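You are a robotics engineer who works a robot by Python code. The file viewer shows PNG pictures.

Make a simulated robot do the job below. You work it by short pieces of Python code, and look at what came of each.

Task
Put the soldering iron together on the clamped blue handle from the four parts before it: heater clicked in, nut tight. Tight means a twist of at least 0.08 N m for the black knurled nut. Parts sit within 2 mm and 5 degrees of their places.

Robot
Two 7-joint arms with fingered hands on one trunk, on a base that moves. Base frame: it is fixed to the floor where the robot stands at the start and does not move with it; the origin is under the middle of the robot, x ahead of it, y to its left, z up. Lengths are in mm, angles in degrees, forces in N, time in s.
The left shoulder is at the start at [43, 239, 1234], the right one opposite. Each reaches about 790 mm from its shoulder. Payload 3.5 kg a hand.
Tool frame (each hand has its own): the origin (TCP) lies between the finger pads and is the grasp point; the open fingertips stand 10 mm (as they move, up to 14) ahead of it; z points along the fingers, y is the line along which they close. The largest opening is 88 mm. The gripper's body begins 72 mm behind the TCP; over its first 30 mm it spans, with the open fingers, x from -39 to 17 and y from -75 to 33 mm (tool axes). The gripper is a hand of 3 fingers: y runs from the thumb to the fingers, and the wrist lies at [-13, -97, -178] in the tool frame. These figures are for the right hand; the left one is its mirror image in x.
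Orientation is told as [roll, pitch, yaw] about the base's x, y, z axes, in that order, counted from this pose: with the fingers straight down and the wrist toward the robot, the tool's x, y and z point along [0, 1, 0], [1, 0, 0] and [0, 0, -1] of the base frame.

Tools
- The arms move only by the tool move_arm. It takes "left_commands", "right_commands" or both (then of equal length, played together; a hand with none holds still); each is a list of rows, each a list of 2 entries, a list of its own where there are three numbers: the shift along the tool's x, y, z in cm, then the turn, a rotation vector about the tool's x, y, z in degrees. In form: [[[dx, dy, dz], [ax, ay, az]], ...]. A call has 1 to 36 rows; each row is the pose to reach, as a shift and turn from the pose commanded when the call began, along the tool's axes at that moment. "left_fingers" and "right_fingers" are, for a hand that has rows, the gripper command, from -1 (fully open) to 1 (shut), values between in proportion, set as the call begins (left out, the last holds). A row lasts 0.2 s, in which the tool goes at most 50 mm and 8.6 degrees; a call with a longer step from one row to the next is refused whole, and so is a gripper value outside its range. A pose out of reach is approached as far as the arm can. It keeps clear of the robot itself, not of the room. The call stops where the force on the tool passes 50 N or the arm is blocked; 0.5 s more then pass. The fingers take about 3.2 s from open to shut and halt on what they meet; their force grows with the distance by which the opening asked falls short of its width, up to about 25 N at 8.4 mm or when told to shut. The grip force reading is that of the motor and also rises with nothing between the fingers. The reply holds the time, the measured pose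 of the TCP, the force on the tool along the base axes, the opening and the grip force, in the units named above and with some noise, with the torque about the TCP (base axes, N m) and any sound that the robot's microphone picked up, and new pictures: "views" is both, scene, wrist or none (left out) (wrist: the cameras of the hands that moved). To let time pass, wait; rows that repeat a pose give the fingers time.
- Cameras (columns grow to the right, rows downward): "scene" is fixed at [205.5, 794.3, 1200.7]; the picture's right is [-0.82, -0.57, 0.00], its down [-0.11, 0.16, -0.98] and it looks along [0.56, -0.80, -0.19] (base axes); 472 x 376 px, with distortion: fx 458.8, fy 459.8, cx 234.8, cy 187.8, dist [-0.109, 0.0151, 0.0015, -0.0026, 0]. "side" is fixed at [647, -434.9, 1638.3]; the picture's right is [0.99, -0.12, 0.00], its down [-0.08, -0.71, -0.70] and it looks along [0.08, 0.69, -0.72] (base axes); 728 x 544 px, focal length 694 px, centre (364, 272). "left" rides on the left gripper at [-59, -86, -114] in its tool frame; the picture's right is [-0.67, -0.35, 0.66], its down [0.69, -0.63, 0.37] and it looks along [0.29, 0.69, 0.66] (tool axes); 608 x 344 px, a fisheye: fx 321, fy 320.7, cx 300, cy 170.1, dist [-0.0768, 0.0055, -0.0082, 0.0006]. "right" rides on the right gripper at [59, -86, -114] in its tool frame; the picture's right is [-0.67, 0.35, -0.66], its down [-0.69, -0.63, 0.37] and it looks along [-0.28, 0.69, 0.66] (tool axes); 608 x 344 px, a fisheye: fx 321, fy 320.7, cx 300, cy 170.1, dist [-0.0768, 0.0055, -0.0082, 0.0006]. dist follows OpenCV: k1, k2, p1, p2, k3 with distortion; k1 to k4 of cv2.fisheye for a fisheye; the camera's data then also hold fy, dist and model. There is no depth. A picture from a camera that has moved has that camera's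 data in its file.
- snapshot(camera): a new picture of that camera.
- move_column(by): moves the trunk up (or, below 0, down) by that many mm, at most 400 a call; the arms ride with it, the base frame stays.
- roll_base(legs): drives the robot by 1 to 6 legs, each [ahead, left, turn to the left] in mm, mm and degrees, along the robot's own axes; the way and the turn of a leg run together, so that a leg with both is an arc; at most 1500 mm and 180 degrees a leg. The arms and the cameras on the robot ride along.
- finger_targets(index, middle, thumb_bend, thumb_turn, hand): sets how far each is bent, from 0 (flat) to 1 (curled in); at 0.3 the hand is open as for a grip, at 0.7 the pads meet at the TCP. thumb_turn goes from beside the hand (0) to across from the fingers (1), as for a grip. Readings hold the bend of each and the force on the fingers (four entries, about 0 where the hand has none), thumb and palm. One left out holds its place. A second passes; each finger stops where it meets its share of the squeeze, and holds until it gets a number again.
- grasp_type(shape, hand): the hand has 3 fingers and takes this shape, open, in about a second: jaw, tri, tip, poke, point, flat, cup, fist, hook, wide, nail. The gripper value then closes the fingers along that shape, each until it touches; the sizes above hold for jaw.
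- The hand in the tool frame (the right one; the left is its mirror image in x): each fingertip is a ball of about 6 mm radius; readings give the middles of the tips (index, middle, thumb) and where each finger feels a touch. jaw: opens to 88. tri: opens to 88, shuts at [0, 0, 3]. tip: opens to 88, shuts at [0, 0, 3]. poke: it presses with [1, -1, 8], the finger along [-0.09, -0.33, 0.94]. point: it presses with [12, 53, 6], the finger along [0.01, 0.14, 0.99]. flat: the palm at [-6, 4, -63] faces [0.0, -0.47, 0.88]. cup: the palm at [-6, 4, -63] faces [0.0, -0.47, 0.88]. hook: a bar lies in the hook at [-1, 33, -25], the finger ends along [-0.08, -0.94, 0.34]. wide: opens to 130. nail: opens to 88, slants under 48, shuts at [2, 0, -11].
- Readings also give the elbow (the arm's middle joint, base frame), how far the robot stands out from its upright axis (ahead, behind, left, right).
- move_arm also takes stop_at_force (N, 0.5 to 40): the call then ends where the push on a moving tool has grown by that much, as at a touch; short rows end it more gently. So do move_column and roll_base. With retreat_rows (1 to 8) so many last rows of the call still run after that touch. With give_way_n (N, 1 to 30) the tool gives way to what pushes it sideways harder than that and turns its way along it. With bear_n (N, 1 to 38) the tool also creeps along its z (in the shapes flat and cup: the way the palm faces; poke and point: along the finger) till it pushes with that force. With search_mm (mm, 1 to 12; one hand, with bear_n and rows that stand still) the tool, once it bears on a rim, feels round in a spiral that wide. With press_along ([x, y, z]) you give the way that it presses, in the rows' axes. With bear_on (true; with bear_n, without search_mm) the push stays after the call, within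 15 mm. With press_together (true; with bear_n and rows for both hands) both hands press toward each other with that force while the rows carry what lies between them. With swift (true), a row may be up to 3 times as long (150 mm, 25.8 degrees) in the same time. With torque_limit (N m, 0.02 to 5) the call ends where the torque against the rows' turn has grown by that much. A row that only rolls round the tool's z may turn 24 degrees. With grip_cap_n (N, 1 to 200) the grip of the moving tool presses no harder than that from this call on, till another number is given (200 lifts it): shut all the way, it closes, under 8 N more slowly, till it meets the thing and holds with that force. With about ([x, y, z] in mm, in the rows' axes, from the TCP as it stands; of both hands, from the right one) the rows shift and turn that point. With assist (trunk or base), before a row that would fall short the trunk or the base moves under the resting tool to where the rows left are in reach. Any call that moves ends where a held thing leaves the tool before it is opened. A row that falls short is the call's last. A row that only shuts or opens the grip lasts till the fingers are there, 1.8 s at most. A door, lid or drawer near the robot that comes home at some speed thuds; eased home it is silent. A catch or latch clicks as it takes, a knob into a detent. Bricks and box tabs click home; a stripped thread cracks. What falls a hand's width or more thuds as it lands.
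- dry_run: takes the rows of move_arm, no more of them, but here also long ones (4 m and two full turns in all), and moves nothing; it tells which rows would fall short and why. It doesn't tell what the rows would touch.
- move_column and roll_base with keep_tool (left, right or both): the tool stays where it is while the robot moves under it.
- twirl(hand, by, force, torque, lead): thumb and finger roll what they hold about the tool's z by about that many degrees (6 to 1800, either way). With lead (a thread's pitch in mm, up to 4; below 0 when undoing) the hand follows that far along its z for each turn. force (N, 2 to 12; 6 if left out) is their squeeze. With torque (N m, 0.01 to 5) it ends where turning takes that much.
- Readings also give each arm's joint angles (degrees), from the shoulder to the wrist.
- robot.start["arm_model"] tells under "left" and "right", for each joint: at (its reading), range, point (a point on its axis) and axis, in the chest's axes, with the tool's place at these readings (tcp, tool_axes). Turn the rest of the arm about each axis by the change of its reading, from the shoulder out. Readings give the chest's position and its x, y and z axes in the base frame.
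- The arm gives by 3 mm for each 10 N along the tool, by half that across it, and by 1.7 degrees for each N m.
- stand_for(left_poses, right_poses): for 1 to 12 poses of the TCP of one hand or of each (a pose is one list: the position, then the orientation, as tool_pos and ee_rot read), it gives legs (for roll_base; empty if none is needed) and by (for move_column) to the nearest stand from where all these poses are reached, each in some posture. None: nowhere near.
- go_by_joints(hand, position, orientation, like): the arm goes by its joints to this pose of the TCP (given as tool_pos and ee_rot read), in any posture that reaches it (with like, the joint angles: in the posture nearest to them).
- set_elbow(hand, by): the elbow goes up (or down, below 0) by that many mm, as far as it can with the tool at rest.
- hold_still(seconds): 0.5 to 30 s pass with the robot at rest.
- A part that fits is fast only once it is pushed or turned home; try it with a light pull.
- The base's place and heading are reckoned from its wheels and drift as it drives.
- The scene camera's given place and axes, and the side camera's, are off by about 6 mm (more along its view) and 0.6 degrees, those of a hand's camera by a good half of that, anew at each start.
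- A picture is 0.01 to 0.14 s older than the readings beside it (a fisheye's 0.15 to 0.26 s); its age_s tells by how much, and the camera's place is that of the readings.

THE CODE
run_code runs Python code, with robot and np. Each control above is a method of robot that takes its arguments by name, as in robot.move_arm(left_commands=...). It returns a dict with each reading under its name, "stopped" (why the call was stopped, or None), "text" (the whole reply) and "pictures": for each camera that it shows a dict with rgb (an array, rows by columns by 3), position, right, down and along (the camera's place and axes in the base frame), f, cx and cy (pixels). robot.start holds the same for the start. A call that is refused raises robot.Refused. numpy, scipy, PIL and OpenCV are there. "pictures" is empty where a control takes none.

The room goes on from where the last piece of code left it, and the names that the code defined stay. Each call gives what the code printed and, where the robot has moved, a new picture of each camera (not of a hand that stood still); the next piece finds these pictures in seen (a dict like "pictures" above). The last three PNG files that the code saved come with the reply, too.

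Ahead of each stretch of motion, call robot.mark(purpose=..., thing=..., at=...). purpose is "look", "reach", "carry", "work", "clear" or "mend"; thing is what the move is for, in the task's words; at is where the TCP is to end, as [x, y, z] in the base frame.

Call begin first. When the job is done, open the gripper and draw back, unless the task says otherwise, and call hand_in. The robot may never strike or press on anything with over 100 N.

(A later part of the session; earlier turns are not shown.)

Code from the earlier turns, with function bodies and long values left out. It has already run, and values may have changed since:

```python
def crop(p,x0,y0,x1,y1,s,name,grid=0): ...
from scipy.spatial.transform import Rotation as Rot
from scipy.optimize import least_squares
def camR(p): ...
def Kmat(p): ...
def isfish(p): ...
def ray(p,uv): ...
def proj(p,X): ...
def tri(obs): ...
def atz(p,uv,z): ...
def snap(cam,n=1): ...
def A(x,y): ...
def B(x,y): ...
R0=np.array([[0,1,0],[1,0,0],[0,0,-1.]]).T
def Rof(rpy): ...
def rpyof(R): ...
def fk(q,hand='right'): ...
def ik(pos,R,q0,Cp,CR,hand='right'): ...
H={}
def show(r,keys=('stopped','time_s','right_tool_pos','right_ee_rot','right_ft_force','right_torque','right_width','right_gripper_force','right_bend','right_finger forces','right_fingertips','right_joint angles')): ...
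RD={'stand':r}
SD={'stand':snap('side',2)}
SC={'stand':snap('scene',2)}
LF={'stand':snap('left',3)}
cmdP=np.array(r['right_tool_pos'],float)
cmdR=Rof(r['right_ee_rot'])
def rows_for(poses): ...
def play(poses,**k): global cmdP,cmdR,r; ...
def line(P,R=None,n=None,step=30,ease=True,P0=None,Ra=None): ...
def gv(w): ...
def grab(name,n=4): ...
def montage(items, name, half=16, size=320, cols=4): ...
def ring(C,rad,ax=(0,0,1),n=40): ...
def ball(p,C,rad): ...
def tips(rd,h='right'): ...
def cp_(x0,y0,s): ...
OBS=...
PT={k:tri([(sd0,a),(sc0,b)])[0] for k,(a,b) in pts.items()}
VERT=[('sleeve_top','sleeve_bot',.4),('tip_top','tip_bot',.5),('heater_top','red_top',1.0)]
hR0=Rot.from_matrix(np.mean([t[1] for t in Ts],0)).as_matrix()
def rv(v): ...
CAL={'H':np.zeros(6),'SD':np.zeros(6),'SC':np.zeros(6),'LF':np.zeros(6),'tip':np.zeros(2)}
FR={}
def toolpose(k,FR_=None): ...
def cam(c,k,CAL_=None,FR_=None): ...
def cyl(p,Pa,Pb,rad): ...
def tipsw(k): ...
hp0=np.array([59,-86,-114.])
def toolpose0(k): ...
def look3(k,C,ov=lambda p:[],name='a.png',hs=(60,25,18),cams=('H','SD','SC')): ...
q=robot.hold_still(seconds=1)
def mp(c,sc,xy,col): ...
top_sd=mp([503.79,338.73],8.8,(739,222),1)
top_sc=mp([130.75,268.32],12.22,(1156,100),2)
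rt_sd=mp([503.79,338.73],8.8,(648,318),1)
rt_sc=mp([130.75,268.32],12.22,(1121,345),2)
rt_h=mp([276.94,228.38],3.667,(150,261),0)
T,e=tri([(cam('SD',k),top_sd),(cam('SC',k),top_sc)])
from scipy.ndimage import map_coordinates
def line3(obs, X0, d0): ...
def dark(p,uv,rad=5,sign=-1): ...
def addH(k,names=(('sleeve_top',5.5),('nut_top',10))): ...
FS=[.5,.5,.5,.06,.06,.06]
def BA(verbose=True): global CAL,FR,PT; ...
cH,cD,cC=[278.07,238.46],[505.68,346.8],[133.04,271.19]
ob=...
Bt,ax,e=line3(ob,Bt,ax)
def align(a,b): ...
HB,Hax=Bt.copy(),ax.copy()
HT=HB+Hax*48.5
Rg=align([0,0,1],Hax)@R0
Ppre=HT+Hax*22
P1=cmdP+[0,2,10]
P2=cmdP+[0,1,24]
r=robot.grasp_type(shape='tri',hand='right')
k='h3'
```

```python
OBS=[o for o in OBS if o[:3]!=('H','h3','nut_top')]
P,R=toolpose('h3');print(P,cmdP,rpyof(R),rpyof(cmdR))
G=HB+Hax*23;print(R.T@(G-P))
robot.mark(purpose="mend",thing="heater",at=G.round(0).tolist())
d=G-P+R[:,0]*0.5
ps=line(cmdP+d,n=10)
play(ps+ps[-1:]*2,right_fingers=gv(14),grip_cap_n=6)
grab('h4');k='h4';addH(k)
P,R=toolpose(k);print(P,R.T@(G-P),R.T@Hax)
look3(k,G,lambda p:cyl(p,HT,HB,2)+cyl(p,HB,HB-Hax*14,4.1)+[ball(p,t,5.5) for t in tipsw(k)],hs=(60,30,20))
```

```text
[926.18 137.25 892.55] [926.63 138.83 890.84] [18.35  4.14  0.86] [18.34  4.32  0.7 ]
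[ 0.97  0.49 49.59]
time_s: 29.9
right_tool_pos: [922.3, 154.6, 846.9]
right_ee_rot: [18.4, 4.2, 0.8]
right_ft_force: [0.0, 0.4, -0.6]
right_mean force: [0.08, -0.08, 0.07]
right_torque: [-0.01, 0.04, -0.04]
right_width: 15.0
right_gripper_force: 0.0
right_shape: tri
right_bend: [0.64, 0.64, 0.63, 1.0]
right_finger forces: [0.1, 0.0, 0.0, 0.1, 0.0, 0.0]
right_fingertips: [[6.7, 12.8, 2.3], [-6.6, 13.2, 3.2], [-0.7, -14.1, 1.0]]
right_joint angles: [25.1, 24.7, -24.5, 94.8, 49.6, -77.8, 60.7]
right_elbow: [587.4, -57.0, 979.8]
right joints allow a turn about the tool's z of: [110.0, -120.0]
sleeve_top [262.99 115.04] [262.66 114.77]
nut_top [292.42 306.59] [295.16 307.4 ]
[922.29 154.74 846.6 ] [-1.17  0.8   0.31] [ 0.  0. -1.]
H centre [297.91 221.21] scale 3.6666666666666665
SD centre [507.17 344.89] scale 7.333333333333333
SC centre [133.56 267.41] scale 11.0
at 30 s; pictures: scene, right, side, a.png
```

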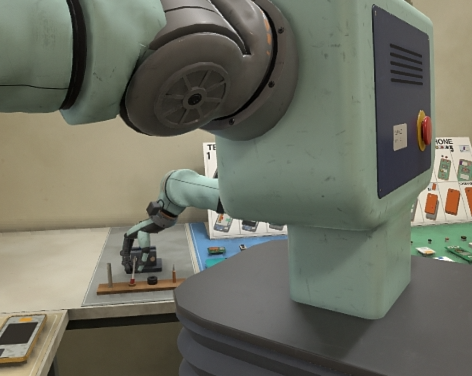

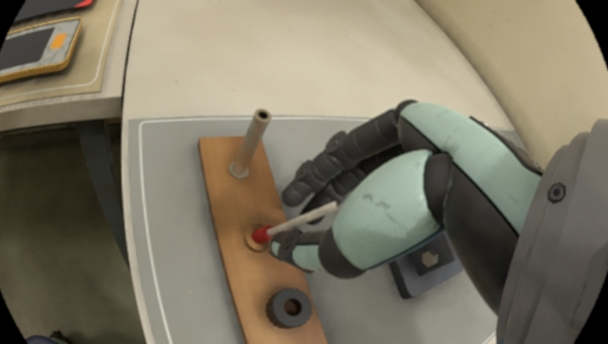

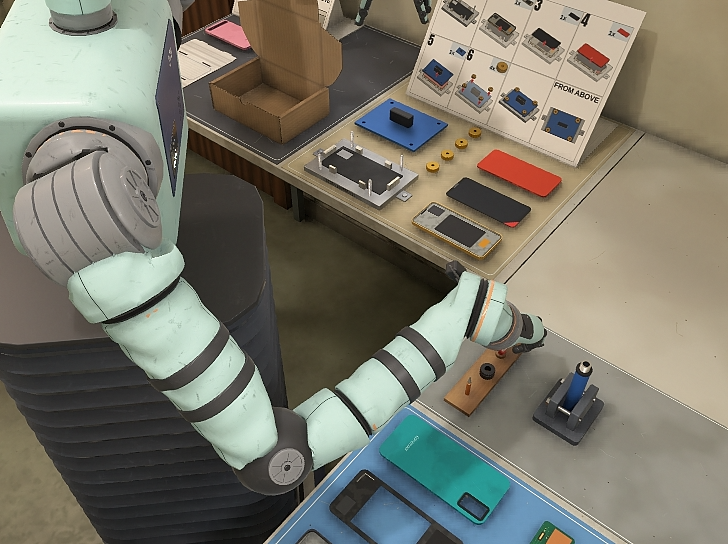

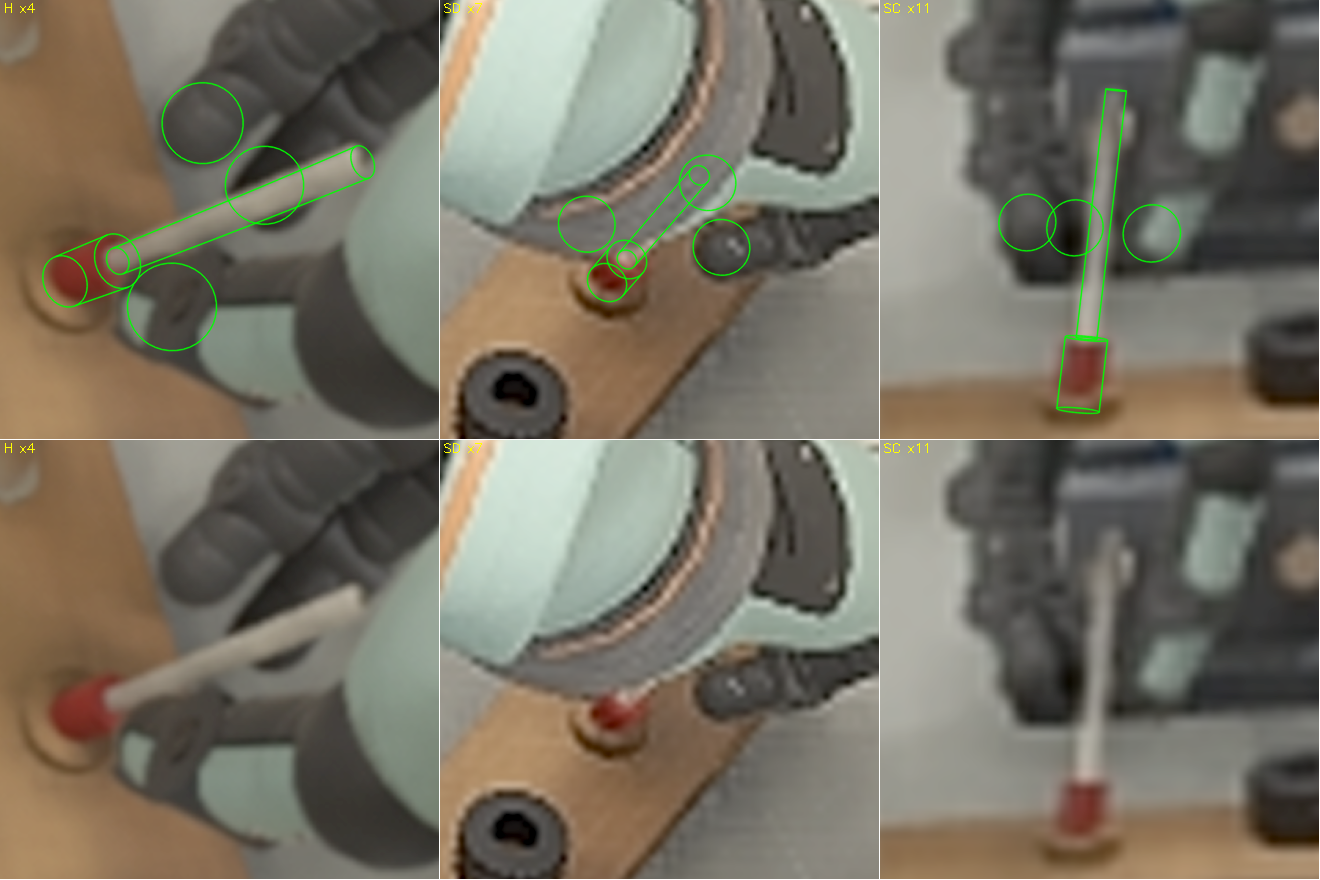

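```python
OBS=[o for o in OBS if o[:3]!=('H','h4','nut_top')]
def brief(r):
    print('\n'.join(l for l in r['text'].split('\n') if not l.startswith(('left_','trunk','robot x','stands','chest','right_joint','right_elbow','right joints','time_s'))))
P=cmdP+cmdR@[-0.8,-0.5,0]
play([(P,cmdR)]*4,right_fingers=gv(5),grip_cap_n=6)
grab('h5');k='h5';addH(k,(('sleeve_top',5.5),))
P,R=toolpose(k);print(P,R.T@(G-P),R.T@Hax)
look3(k,G,lambda p:cyl(p,HT,HB,2)+cyl(p,HB,HB-Hax*14,4.1)+[ball(p,t,5.5) for t in tipsw(k)],hs=(60,30,20))
```

```text
time_s: 31.5
right_tool_pos: [922.3, 153.4, 845.2]
right_ee_rot: [18.4, 4.2, 0.8]
right_ft_force: [-0.3, -0.1, 0.5]
right_mean force: [-0.04, 0.25, 0.16]
right_torque: [-0.02, 0.05, 0.02]
right_width: 6.1
right_gripper_force: 0.0
right_shape: tri
right_bend: [0.69, 0.68, 0.67, 1.0]
right_finger forces: [0.1, 0.0, 0.1, 0.1, 0.0, 0.0]
right_fingertips: [[7.2, 7.7, 3.6], [-6.6, 8.2, 3.2], [0.2, -8.9, 1.9]]
right_joint angles: [24.9, 24.8, -24.4, 94.9, 49.6, -77.7, 60.7]
right_elbow: [587.9, -58.1, 984.6]
right joints allow a turn about the tool's z of: [110.0, -120.0]
sleeve_top [261.74 111.64] [262.83 112.74]
[922.08 153.38 845.25] [ 0.54  0.93 -0.56] [ 0.  0. -1.]
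H centre [296.74 218.3 ] scale 3.6666666666666665
SD centre [507.17 344.89] scale 7.333333333333333
SC centre [133.56 267.41] scale 11.0
at 32 s; pictures: scene, right, side, a.png
```

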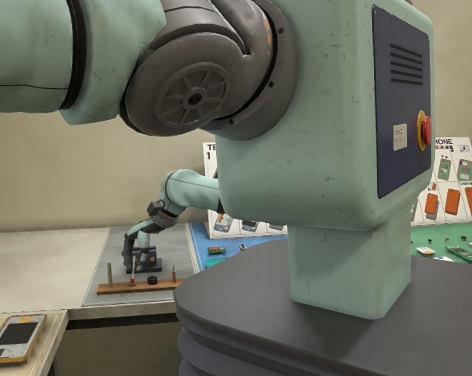

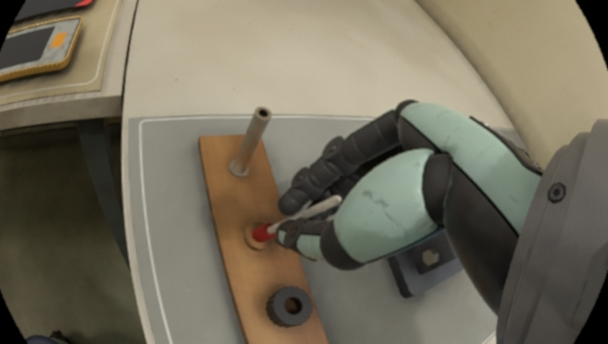

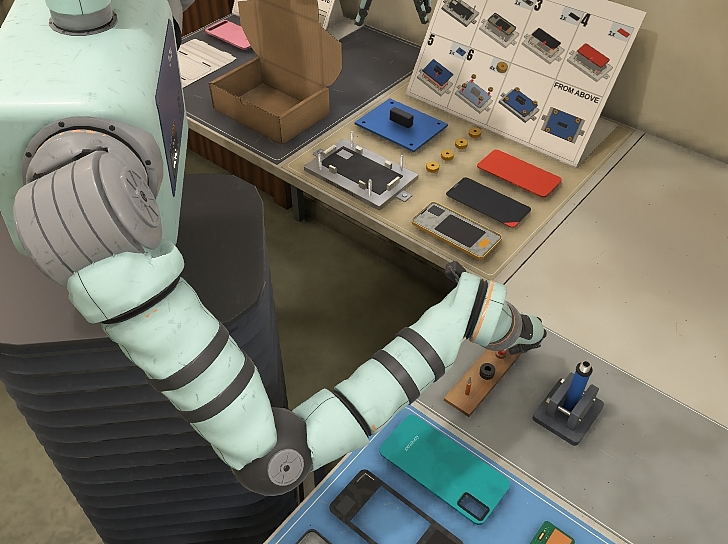

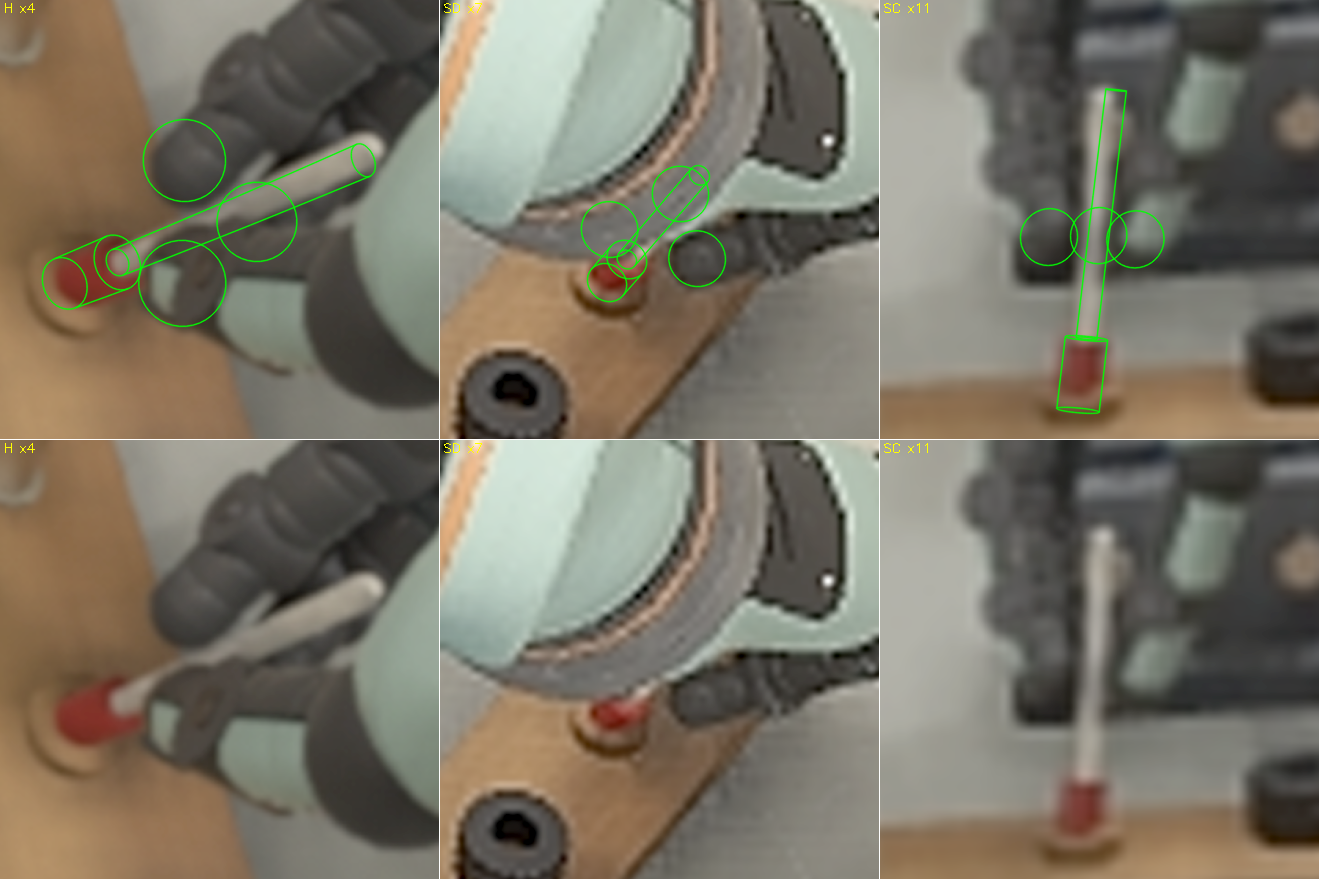

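```python
r=robot.finger_targets(index=0.71,middle=0.71,thumb_bend=0.70,hand='right');brief(r)
grab('h6');k='h6'
look3(k,G,lambda p:cyl(p,HT,HB,2)+cyl(p,HB,HB-Hax*14,4.1)+[ball(p,t,5.5) for t in tipsw(k)],hs=(60,30,20))
```

```text
right_tool_pos: [922.3, 153.4, 845.3]
right_ee_rot: [18.4, 4.2, 0.8]
right_ft_force: [-0.3, 0.4, -0.1]
right_mean force: [-0.09, 0.26, 0.22]
right_torque: [0.02, 0.02, 0.0]
right_width: 0.1
right_gripper_force: 0.8
right_shape: fingers
right_bend: [0.71, 0.71, 0.7, 1.0]
right_finger forces: [0.8, 0.1, 0.0, 0.1, 0.6, 0.0]
right_fingertips: [[4.6, 3.6, 3.8], [-8.7, 5.4, 1.9], [0.1, -7.3, 2.9]]
right_touch: [[-0.5, 1.4, 3.2], -, [-0.7, -2.5, 2.8]]
H centre [296.66 218.39] scale 3.6666666666666665
SD centre [507.17 344.89] scale 7.333333333333333
SC centre [133.56 267.41] scale 11.0
at 33 s; pictures: scene, right, side, a.png
```

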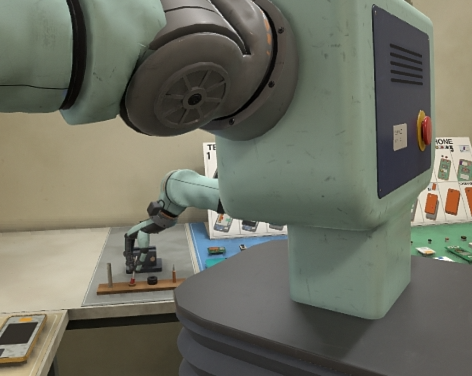

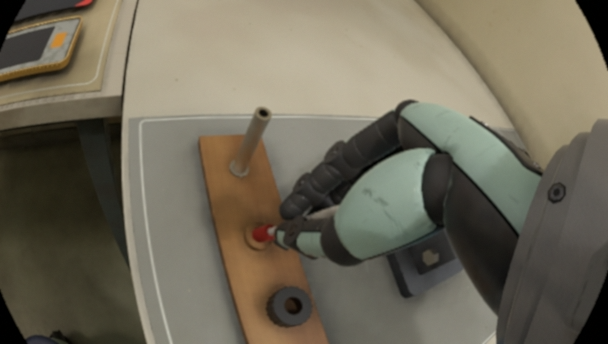

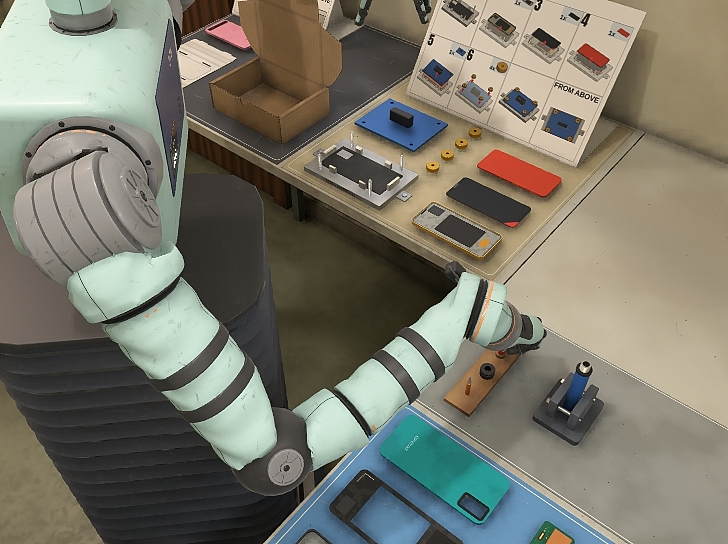

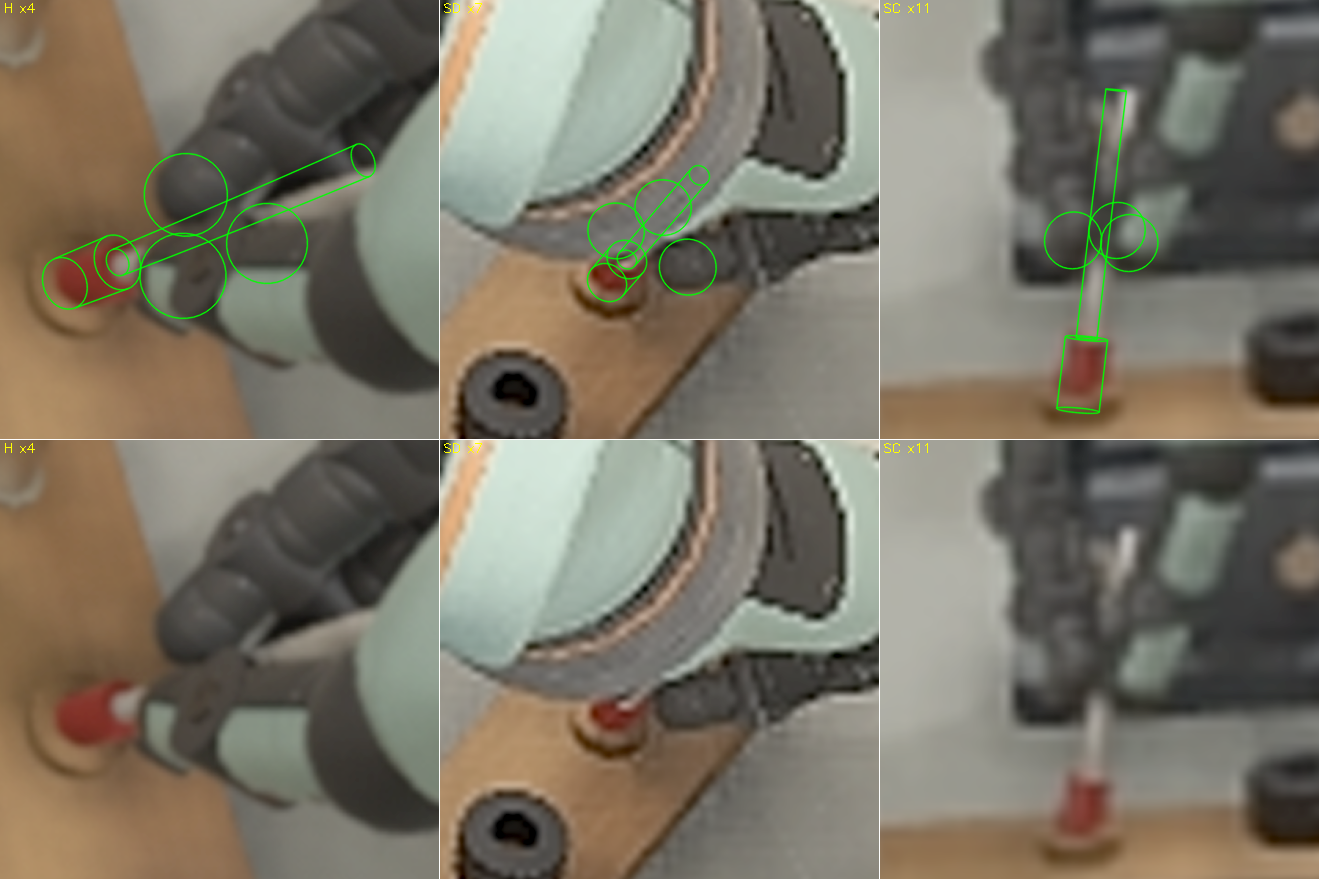

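```python
r=robot.finger_targets(middle=0.722,thumb_bend=0.72,hand='right');brief(r)
grab('h7');k='h7'
look3(k,G,lambda p:cyl(p,HT,HB,2)+cyl(p,HB,HB-Hax*14,4.1)+[ball(p,t,5.5) for t in tipsw(k)],hs=(60,30,20))
```

```text
right_tool_pos: [922.3, 153.4, 845.2]
right_ee_rot: [18.4, 4.2, 0.8]
right_ft_force: [0.3, 0.3, -0.1]
right_mean force: [-0.17, 0.17, 0.09]
right_torque: [0.04, -0.03, -0.01]
right_width: 0.1
right_gripper_force: 0.1
right_shape: fingers
right_bend: [0.7, 0.72, 0.72, 1.0]
right_finger forces: [0.1, 0.1, 0.1, 0.0, 0.0, 0.0]
right_fingertips: [[5.3, 5.1, 2.7], [-8.8, 1.8, -0.2], [0.2, -3.3, 0.6]]
H centre [296.75 218.3 ] scale 3.6666666666666665
SD centre [507.17 344.89] scale 7.333333333333333
SC centre [133.56 267.41] scale 11.0
at 34 s; pictures: scene, side, a.png
```

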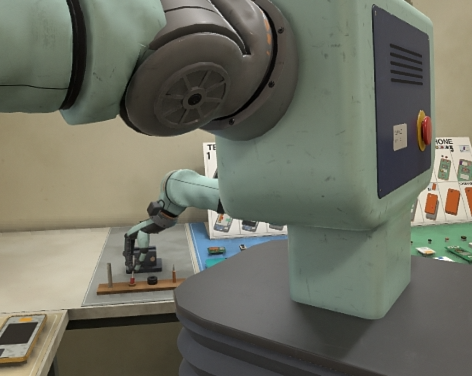

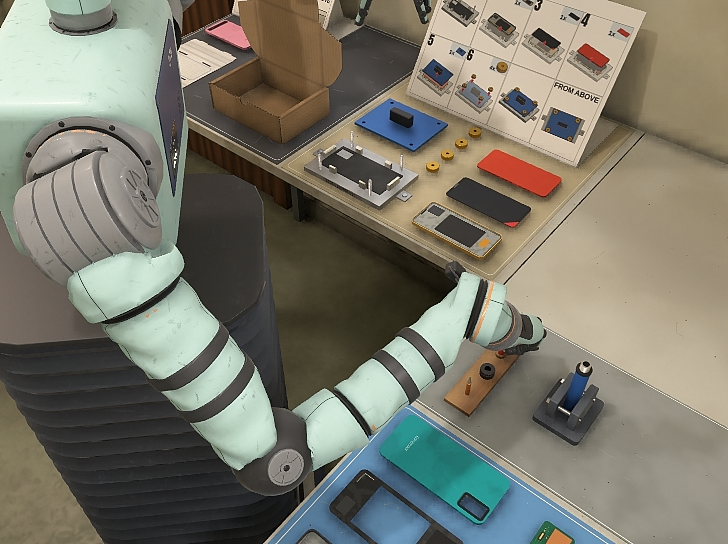

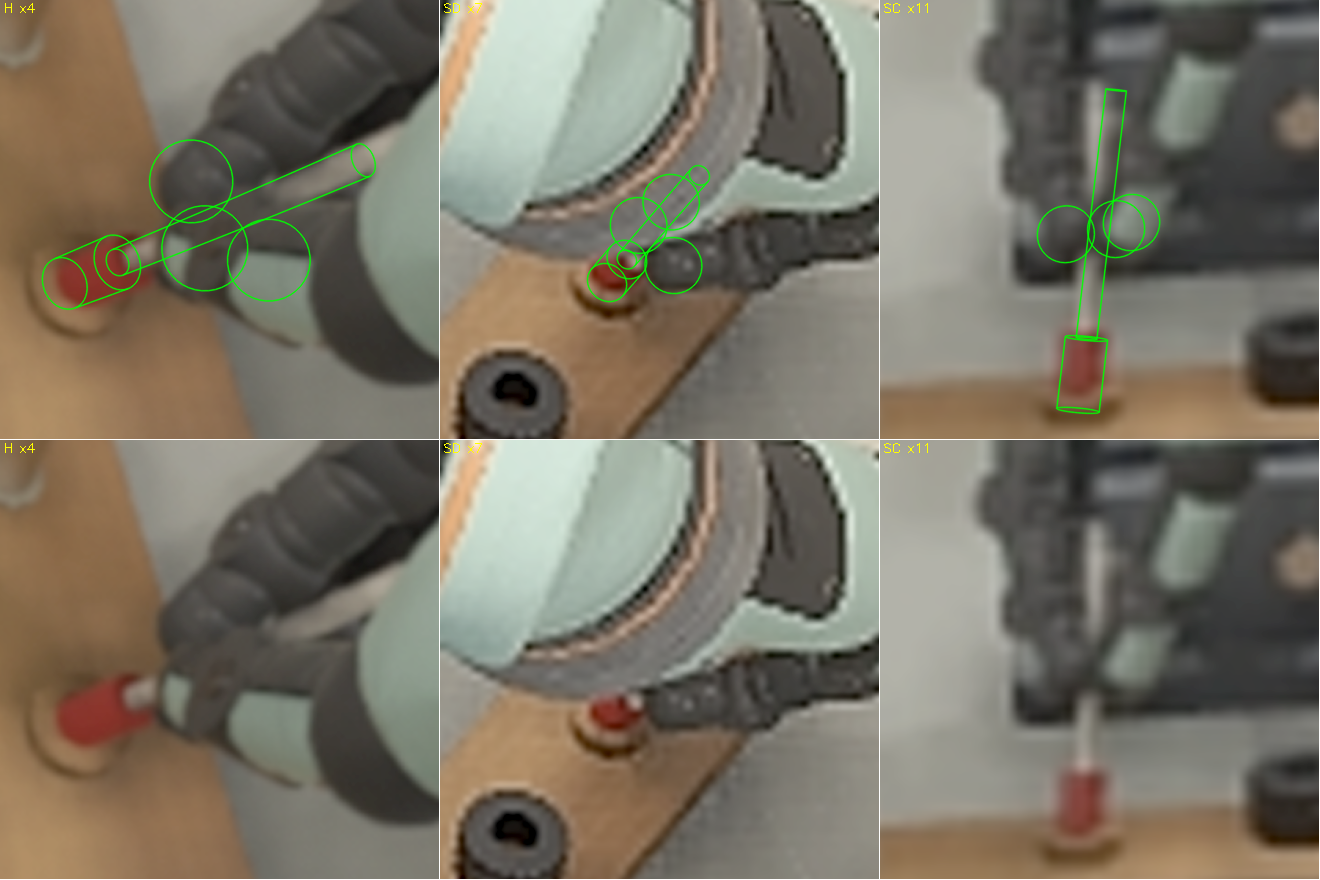

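```python
k='h7';addH(k,(('sleeve_top',5.5),));BA(False)
cH,cD,cC=[296.75,218.3],[507.17,344.89],[133.56,267.41]
ob=[(cam('H',k),mp(cH,3.667,xy,0)) for xy in[(90,276),(140,252),(300,178),(350,154)]]+[(cam('SD',k),mp(cD,7.333,xy,1)) for xy in[(610,275),(628,256)]]+[(cam('SC',k),mp(cC,11,xy,2)) for xy in[(1082,360),(1087,300),(1098,100)]]
P,R=toolpose(k)
g=P+R@[-2,3.8,1]
ob+=[(cam('SD',k),proj(cam('SD',k),g))]
Bt,ax,e=line3(ob,np.array([921,161,826.5]),Hax);print(Bt,ax,e,np.degrees(np.arccos(ax[2])),R.T@(Bt-P),R.T@ax)
print(PT['red_top'],PT['heater_top'],P,cmdP)
look3(k,Bt+ax*10,lambda p:cyl(p,Bt+ax*48.5,Bt,2)+cyl(p,Bt,Bt-ax*14,4.1)+cyl(p,[920.1,164.3,813],[920.1,164.3,809.5],7.5),hs=(55,20,18))
```

```text
sleeve_top [261.76 111.64] [263.02 112.8 ]
cost 28.167471841359223 63
  out ('SC', 'h0', 'sleeve_bot') [ 0.12 -0.6 ]
  out ('H', 'stand', 'idx') [1.24 1.73]
[922.66 159.74 826.5 ] [ 0.21 -0.35  0.91] [-0.01 -0.19 -0.11 -0.12  0.41 -0.63 -0.03  0.27  0.14  0.32] 24.113625099364086 [-0.35  2.05 19.64] [-0.04  0.13 -0.99]
[920.02 164.13 823.34] [919.66 164.07 871.77] [922.09 153.87 845.35] [922.99 155.03 844.11]
H centre [287.44 221.69] scale 4.0
SD centre [506.83 347.52] scale 11.0
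SC centre [132.4  271.96] scale 12.222222222222221
at 34 s; pictures: a.png
```

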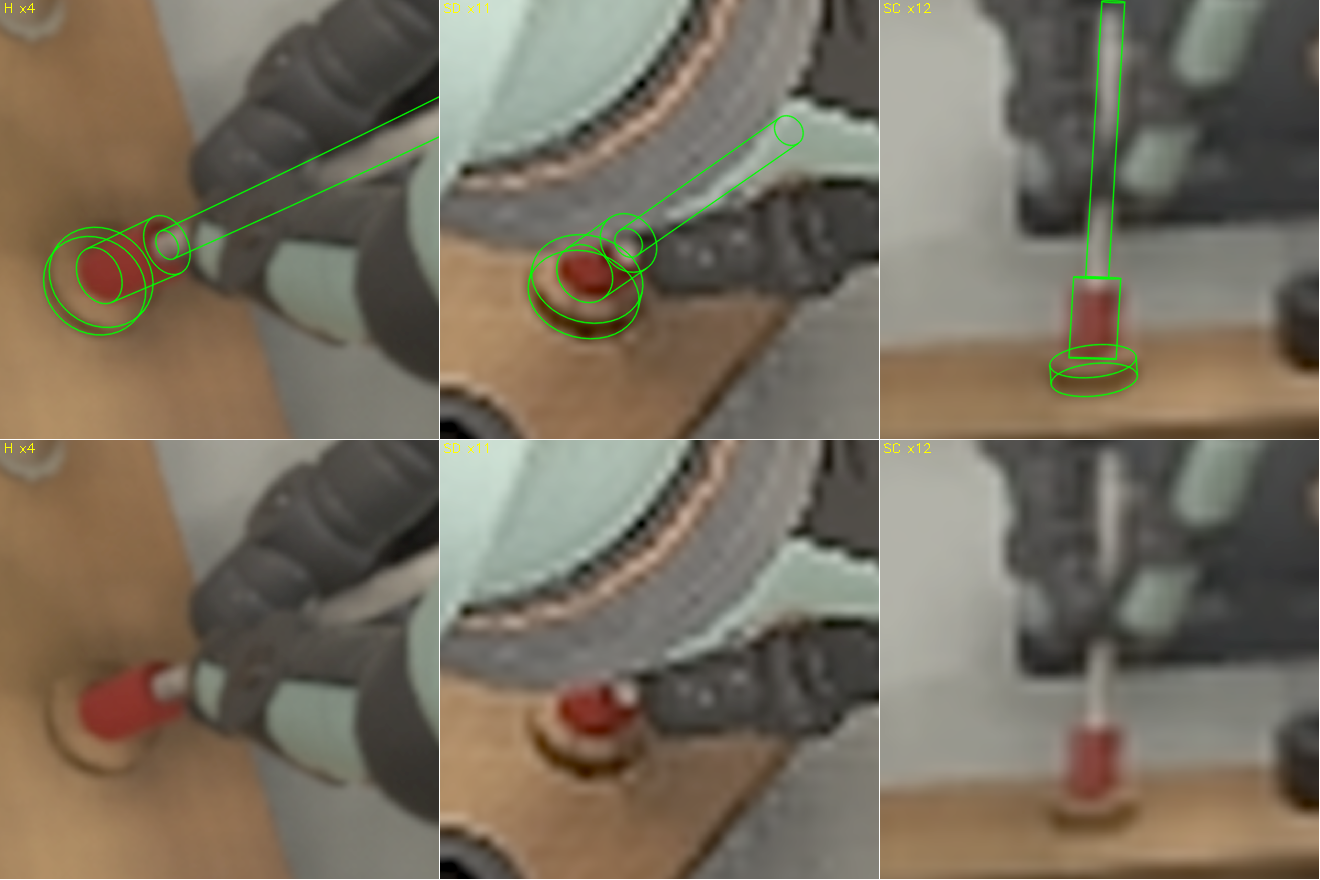

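```python
P,R=toolpose('h7');off=cmdP-P
b0=Bt-ax*14.8;b1=np.array([920.0,164.2,810.0]);print(b0)
rvv=Rot.from_matrix(align(ax,[0,0,1])).as_rotvec()
ps=[];n=8
for i in range(1,n+1):
    s=i/n;s=s*s*(3-2*s);Q=Rot.from_rotvec(rvv*s).as_matrix()
    o=off*(1-s)+np.array([0.3,0.9,-1.3])*s
    ps.append((b0+(b1-b0)*s+Q@(P-b0)+o,Q@cmdR))
robot.mark(purpose="mend",thing="heater",at=ps[-1][0].round(0).tolist())
play(ps)
grab('h8');k='h8';addH(k)
P,R=toolpose(k);print(P,cmdP)
look3(k,b1+[0,0,25],lambda p:cyl(p,b1+[0,0,62],b1+[0,0,13.5],2)+cyl(p,b1+[0,0,13.5],b1,4.1),hs=(55,22,18))
```

```text
[919.58 164.95 812.99]
time_s: 35.8
right_tool_pos: [915.4, 165.6, 845.3]
right_ee_rot: [-2.6, -7.5, 1.5]
right_ft_force: [-0.1, -0.5, 0.1]
right_torque: [0.02, -0.02, 0.0]
right_width: 0.1
right_gripper_force: 0.0
right_shape: fingers
right_bend: [0.7, 0.72, 0.72, 1.0]
right_finger forces: [0.0, 0.0, 0.0, 0.0, 0.0, 0.0]
right_fingertips: [[5.3, 5.1, 2.7], [-9.2, 3.5, -0.1], [0.4, -3.6, 1.3]]
right_joint angles: [23.7, 20.0, -33.9, 100.3, 21.7, -85.5, 67.6]
right_elbow: [579.5, -30.6, 963.8]
right joints allow a turn about the tool's z of: [50.0, -290.0]
sleeve_top [304.08 119.29] [301.57 117.52]
nut_top [296.   307.02] [295.23 306.45]
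[915.29 166.14 845.16] [915.6  166.21 842.65]
H centre [287.14 223.29] scale 4.0
SD centre [502.21 343.8 ] scale 10.0
SC centre [131.2  273.83] scale 12.222222222222221
at 36 s; pictures: scene, right, side, a.png
```

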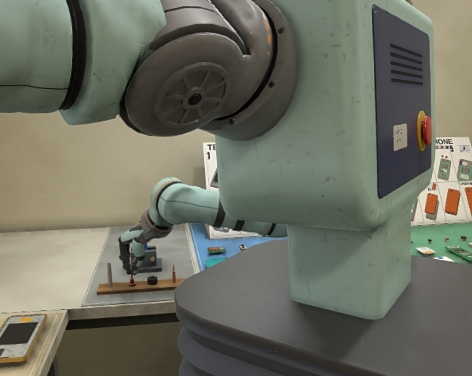

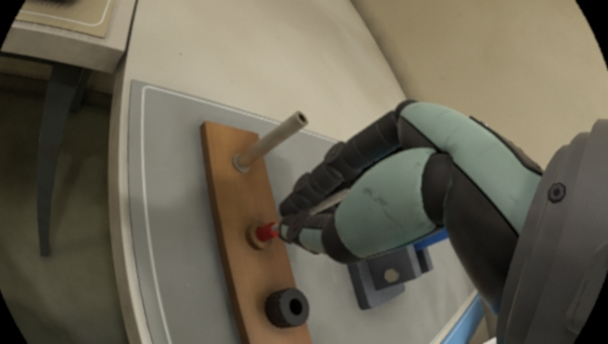

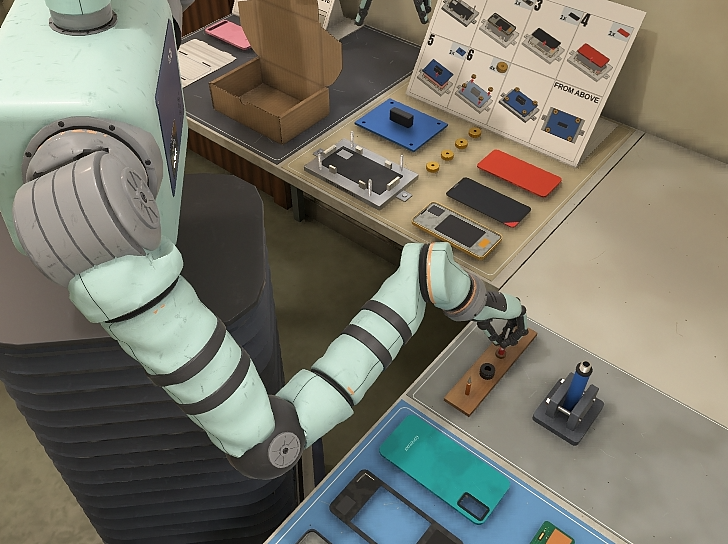

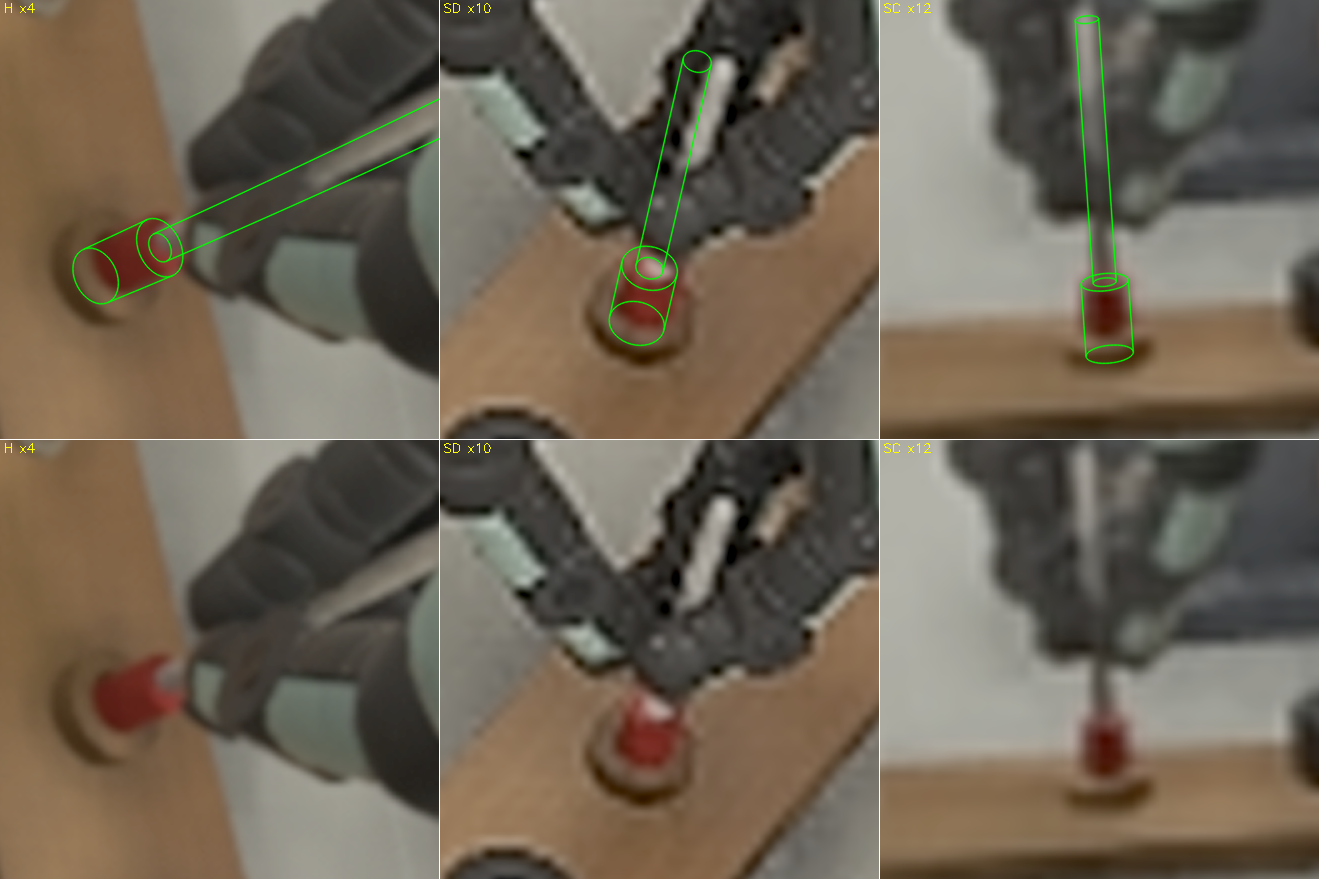

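```python
Rp=Rof([0,-4,0])
Pa=cmdP+[-0.8,1.0,0]
Pb=np.array([919.0,165.0,828.5])
robot.mark(purpose="mend",thing="heater",at=[919,164,822])
play([(Pa,cmdR)]*3+line(Pb,Rp,n=4,P0=Pa),right_fingers=gv(17))
grab('h9');k='h9';addH(k);BA(False)
P,R=toolpose(k);print(P,cmdP,R.T@(PT['red_top']-P))
look3(k,b1+[0,0,25],lambda p:cyl(p,b1+[0,0,62],b1+[0,0,13.5],2)+cyl(p,b1+[0,0,13.5],b1,4.1)+[ball(p,t,5.3) for t in tipsw(k)],hs=(55,22,18))
```

```text
time_s: 37.6
right_tool_pos: [919.8, 165.9, 829.8]
right_ee_rot: [-0.1, -4.1, 0.1]
right_ft_force: [-0.6, -0.1, 0.4]
right_torque: [0.03, 0.0, 0.02]
right_width: 17.6
right_gripper_force: 0.1
right_shape: tri
right_bend: [0.63, 0.62, 0.62, 1.0]
right_finger forces: [0.1, 0.1, 0.1, 0.0, 0.1, 0.0]
right_fingertips: [[6.5, 14.2, 2.2], [-6.6, 14.7, 2.8], [-0.7, -14.3, 1.4]]
right_joint angles: [24.9, 20.2, -33.4, 96.7, 25.5, -83.9, 67.9]
right_elbow: [583.9, -29.0, 970.2]
right joints allow a turn about the tool's z of: [60.0, -160.0]
sleeve_top [320.61 104.77] [318.56 102.3 ]
nut_top [316.06 307.56] [313.28 304.81]
cost 41.14222251433254 67
  out ('H', 'stand', 'idx') [1.18 1.65]
  out ('H', 'h8', 'sleeve_top') [0.7  0.29]
[918.59 164.46 830.65] [919.  165.  828.5] [0.09 1.11 8.14]
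H centre [304.57 215.64] scale 4.0
SD centre [502.18 343.74] scale 10.0
SC centre [131.39 273.48] scale 12.222222222222221
at 38 s; pictures: scene, right, side, a.png
```

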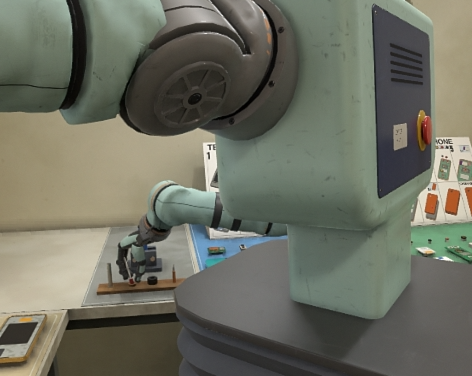

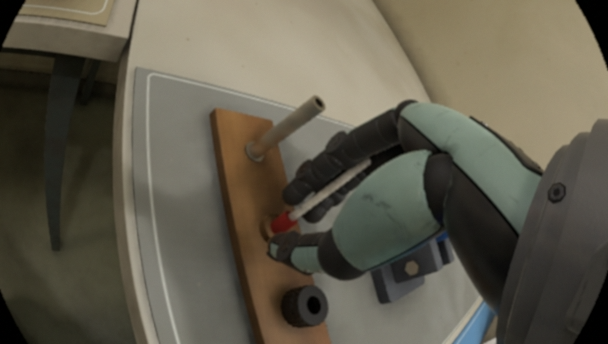

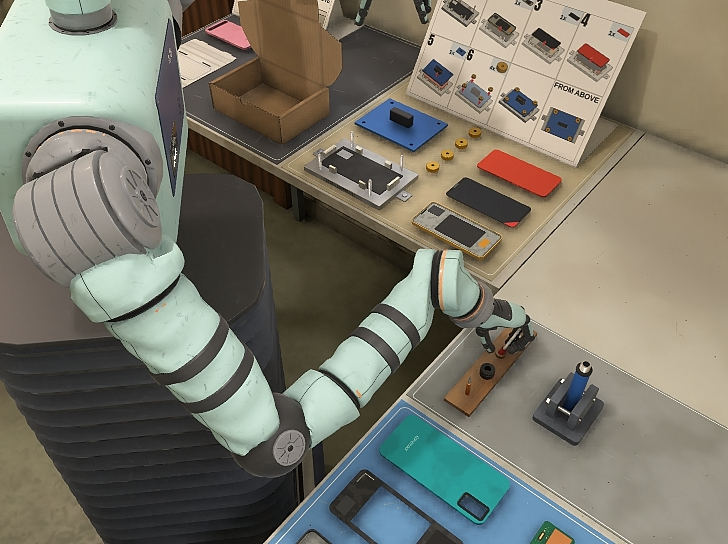

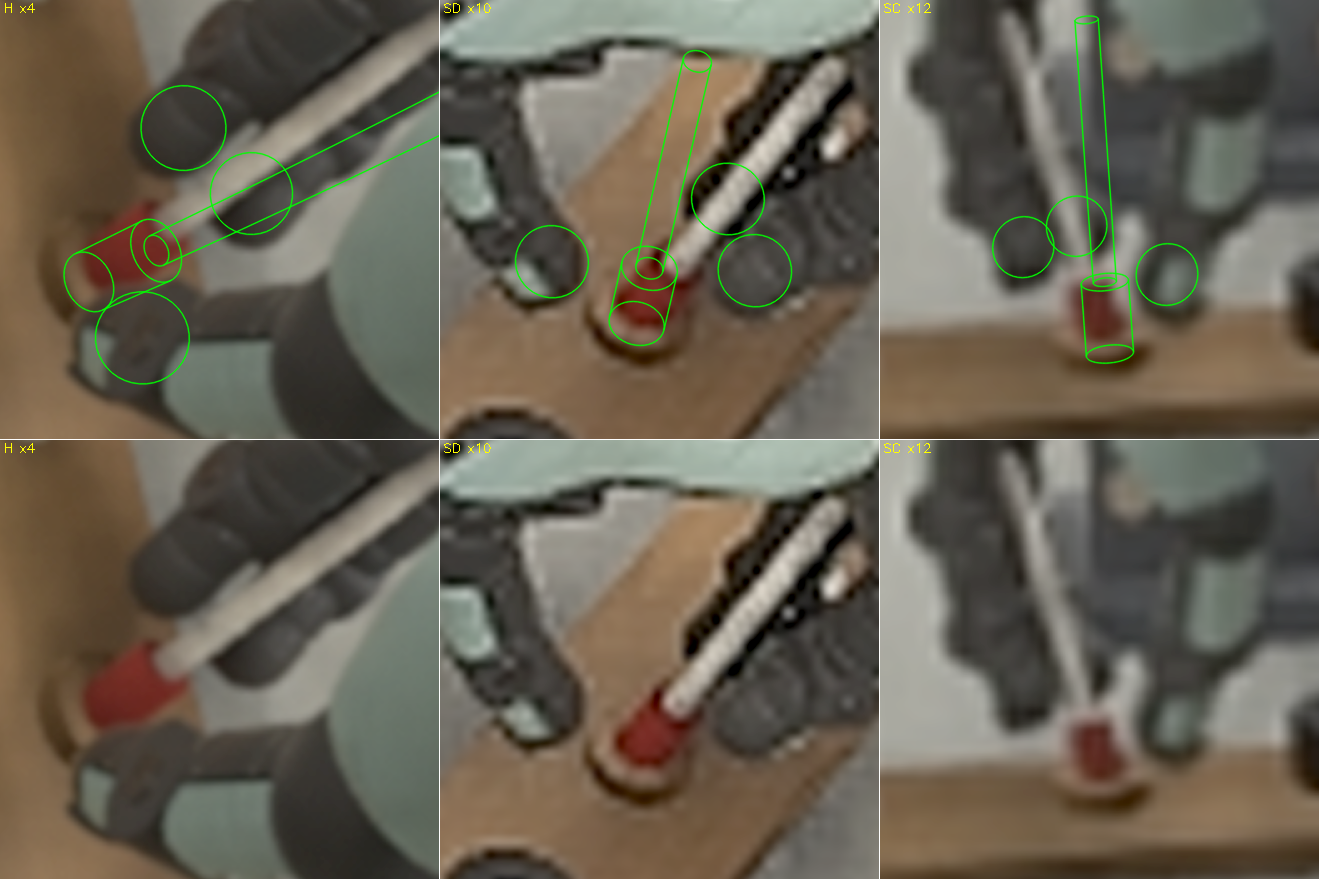

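```python
print(CAL,FR['h9'])
cH,cD,cC=[304.57,215.64],[502.18,343.74],[131.39,273.48]
OBS+=[('H','h9','idx',tuple(mp(cH,4,(172,135),0)),1.),('SD','h9','thb',tuple(mp(cD,10,(546,270),1)),.5),('SC','h9','idx',tuple(mp(cC,12.22,(1024,261),2)),.35),('SC','h9','thb',tuple(mp(cC,12.22,(1172,291),2)),.35)]
OBS+=[('H','h4','idx',tuple(mp([297.91,221.21],3.667,(198,127),0)),1.)]
BA()
k='h9';P,R=toolpose(k);print(P,cmdP)
ob=[(cam('H',k),mp(cH,4,xy,0)) for xy in[(115,256),(170,220),(280,142),(400,58)]]+[(cam('SD',k),mp(cD,10,xy,1)) for xy in[(645,298),(678,262),(750,172),(832,68)]]+[(cam('SC',k),mp(cC,12.22,xy,2)) for xy in[(1098,315),(1080,255),(1012,25)]]
Bt,ax,e=line3(ob,np.array([923,164,824.]),[0.3,0,.95]);print(Bt,ax,e,np.degrees(np.arccos(ax[2])),R.T@(Bt-P),R.T@ax)
def tipsw(k): P,R=toolpose(k);return P+(np.array(RD[k]['right_fingertips'])+np.outer(CAL['tip'][[0,0,1]],[0,0,1]))@R.T
print(tipsw(k))
look3(k,b1+[0,0,15],lambda p:cyl(p,Bt+ax*48.5,Bt,2)+cyl(p,Bt,Bt-ax*14,4.1)+[ball(p,t,5.3) for t in tipsw(k)],hs=(45,18,14))
```

```text
{'H': array([-1.39, -2.61,  4.64, -0.09,  0.23, -0.51]), 'SD': array([-5.09, -1.33,  7.71,  0.3 , -0.18, -0.28]), 'SC': array([ 2.8 ,  0.18, -3.41, -0.05, -0.16, -0.98]), 'LF': array([-0., -0., -0.,  0.,  0.,  0.]), 'tip': array([-0.07,  1.12])} [-0.6  -1.01  0.26 -0.03  0.02  0.03]
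cost 54.220106873864474 72
{'H': array([-1.33, -2.4 ,  4.26, -0.05,  0.24, -0.52]), 'SD': array([-4.73, -1.09,  6.3 ,  0.26, -0.18, -0.25]), 'SC': array([ 5.29, -1.15, -4.18, -0.08, -0.19, -0.99]), 'LF': array([-0., -0.,  0., -0., -0.,  0.]), 'tip': array([0.1, 1.2])}
{'h0': array([ 0.16,  0.65, -0.55]), 'h1': array([ 0.28, -0.21,  0.57]), 'h2': array([-0.45,  0.3 , -0.16]), 'h3': array([0.09, 0.03, 0.07]), 'h4': array([-0.05, -0.21, -0.09]), 'h5': array([-0.  ,  0.63,  0.13]), 'h7': array([-0.03,  0.71,  0.11]), 'h8': array([ 0.28, -0.7 , -0.16]), 'h9': array([-0.61, -1.07,  0.13]), 'stand': array([ 0.34, -0.12, -0.06])}
b1 [821.32  99.43 807.97] [0.98 1.18 1.48]
b2 [850.75  69.52 809.05] [1.02 1.18 1.51]
b3 [988.6  198.65 808.5 ] [0.95 0.59 1.22]
b4 [958.88 230.13 808.1 ] [0.9  0.57 1.26]
handle_top [990.33  58.96 917.94] [0.76 0.83 1.07]
heater_top [919.97 164.4  871.54] [0.42 0.33 0.74]
nut_top [890.96 132.79 823.5 ] [0.43 0.41 0.75]
red_top [920.35 164.55 823.09] [0.61 0.49 1.07]
sleeve_bot [954.48 196.08 810.17] [0.49 0.36 0.8 ]
sleeve_top [954.26 196.11 861.79] [0.44 0.31 0.66]
tip_bot [855.42 102.49 809.49] [0.79 0.92 1.4 ]
tip_top [855.38 102.42 851.23] [0.78 0.92 1.35]
  out ('H', 'stand', 'idx') [0.54 2.09]
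  out ('H', 'h0', 'idx') [-1.46  0.06]
  out ('H', 'h9', 'idx') [ 2.11 -1.37]
  out ('SC', 'h9', 'idx') [-0.03 -0.74]
[918.58 164.4  830.52] [919.  165.  828.5]
[924.29 164.64 824.  ] [ 0.34 -0.03  0.94] [-0.26 -0.   -0.    0.25 -0.19  0.23  0.11 -0.15  0.16  0.06 -0.21] 20.091367189980556 [0.24 5.23 6.91] [-0.03  0.41 -0.91]
[[932.89 170.95 829.23]
 [933.47 157.85 828.69]
 [904.5  163.65 826.91]]
H centre [290.18 222.44] scale 4.888888888888889
SD centre [501.1  348.07] scale 12.222222222222221
SC centre [131.77 278.2 ] scale 15.714285714285714
at 38 s; pictures: a.png
```

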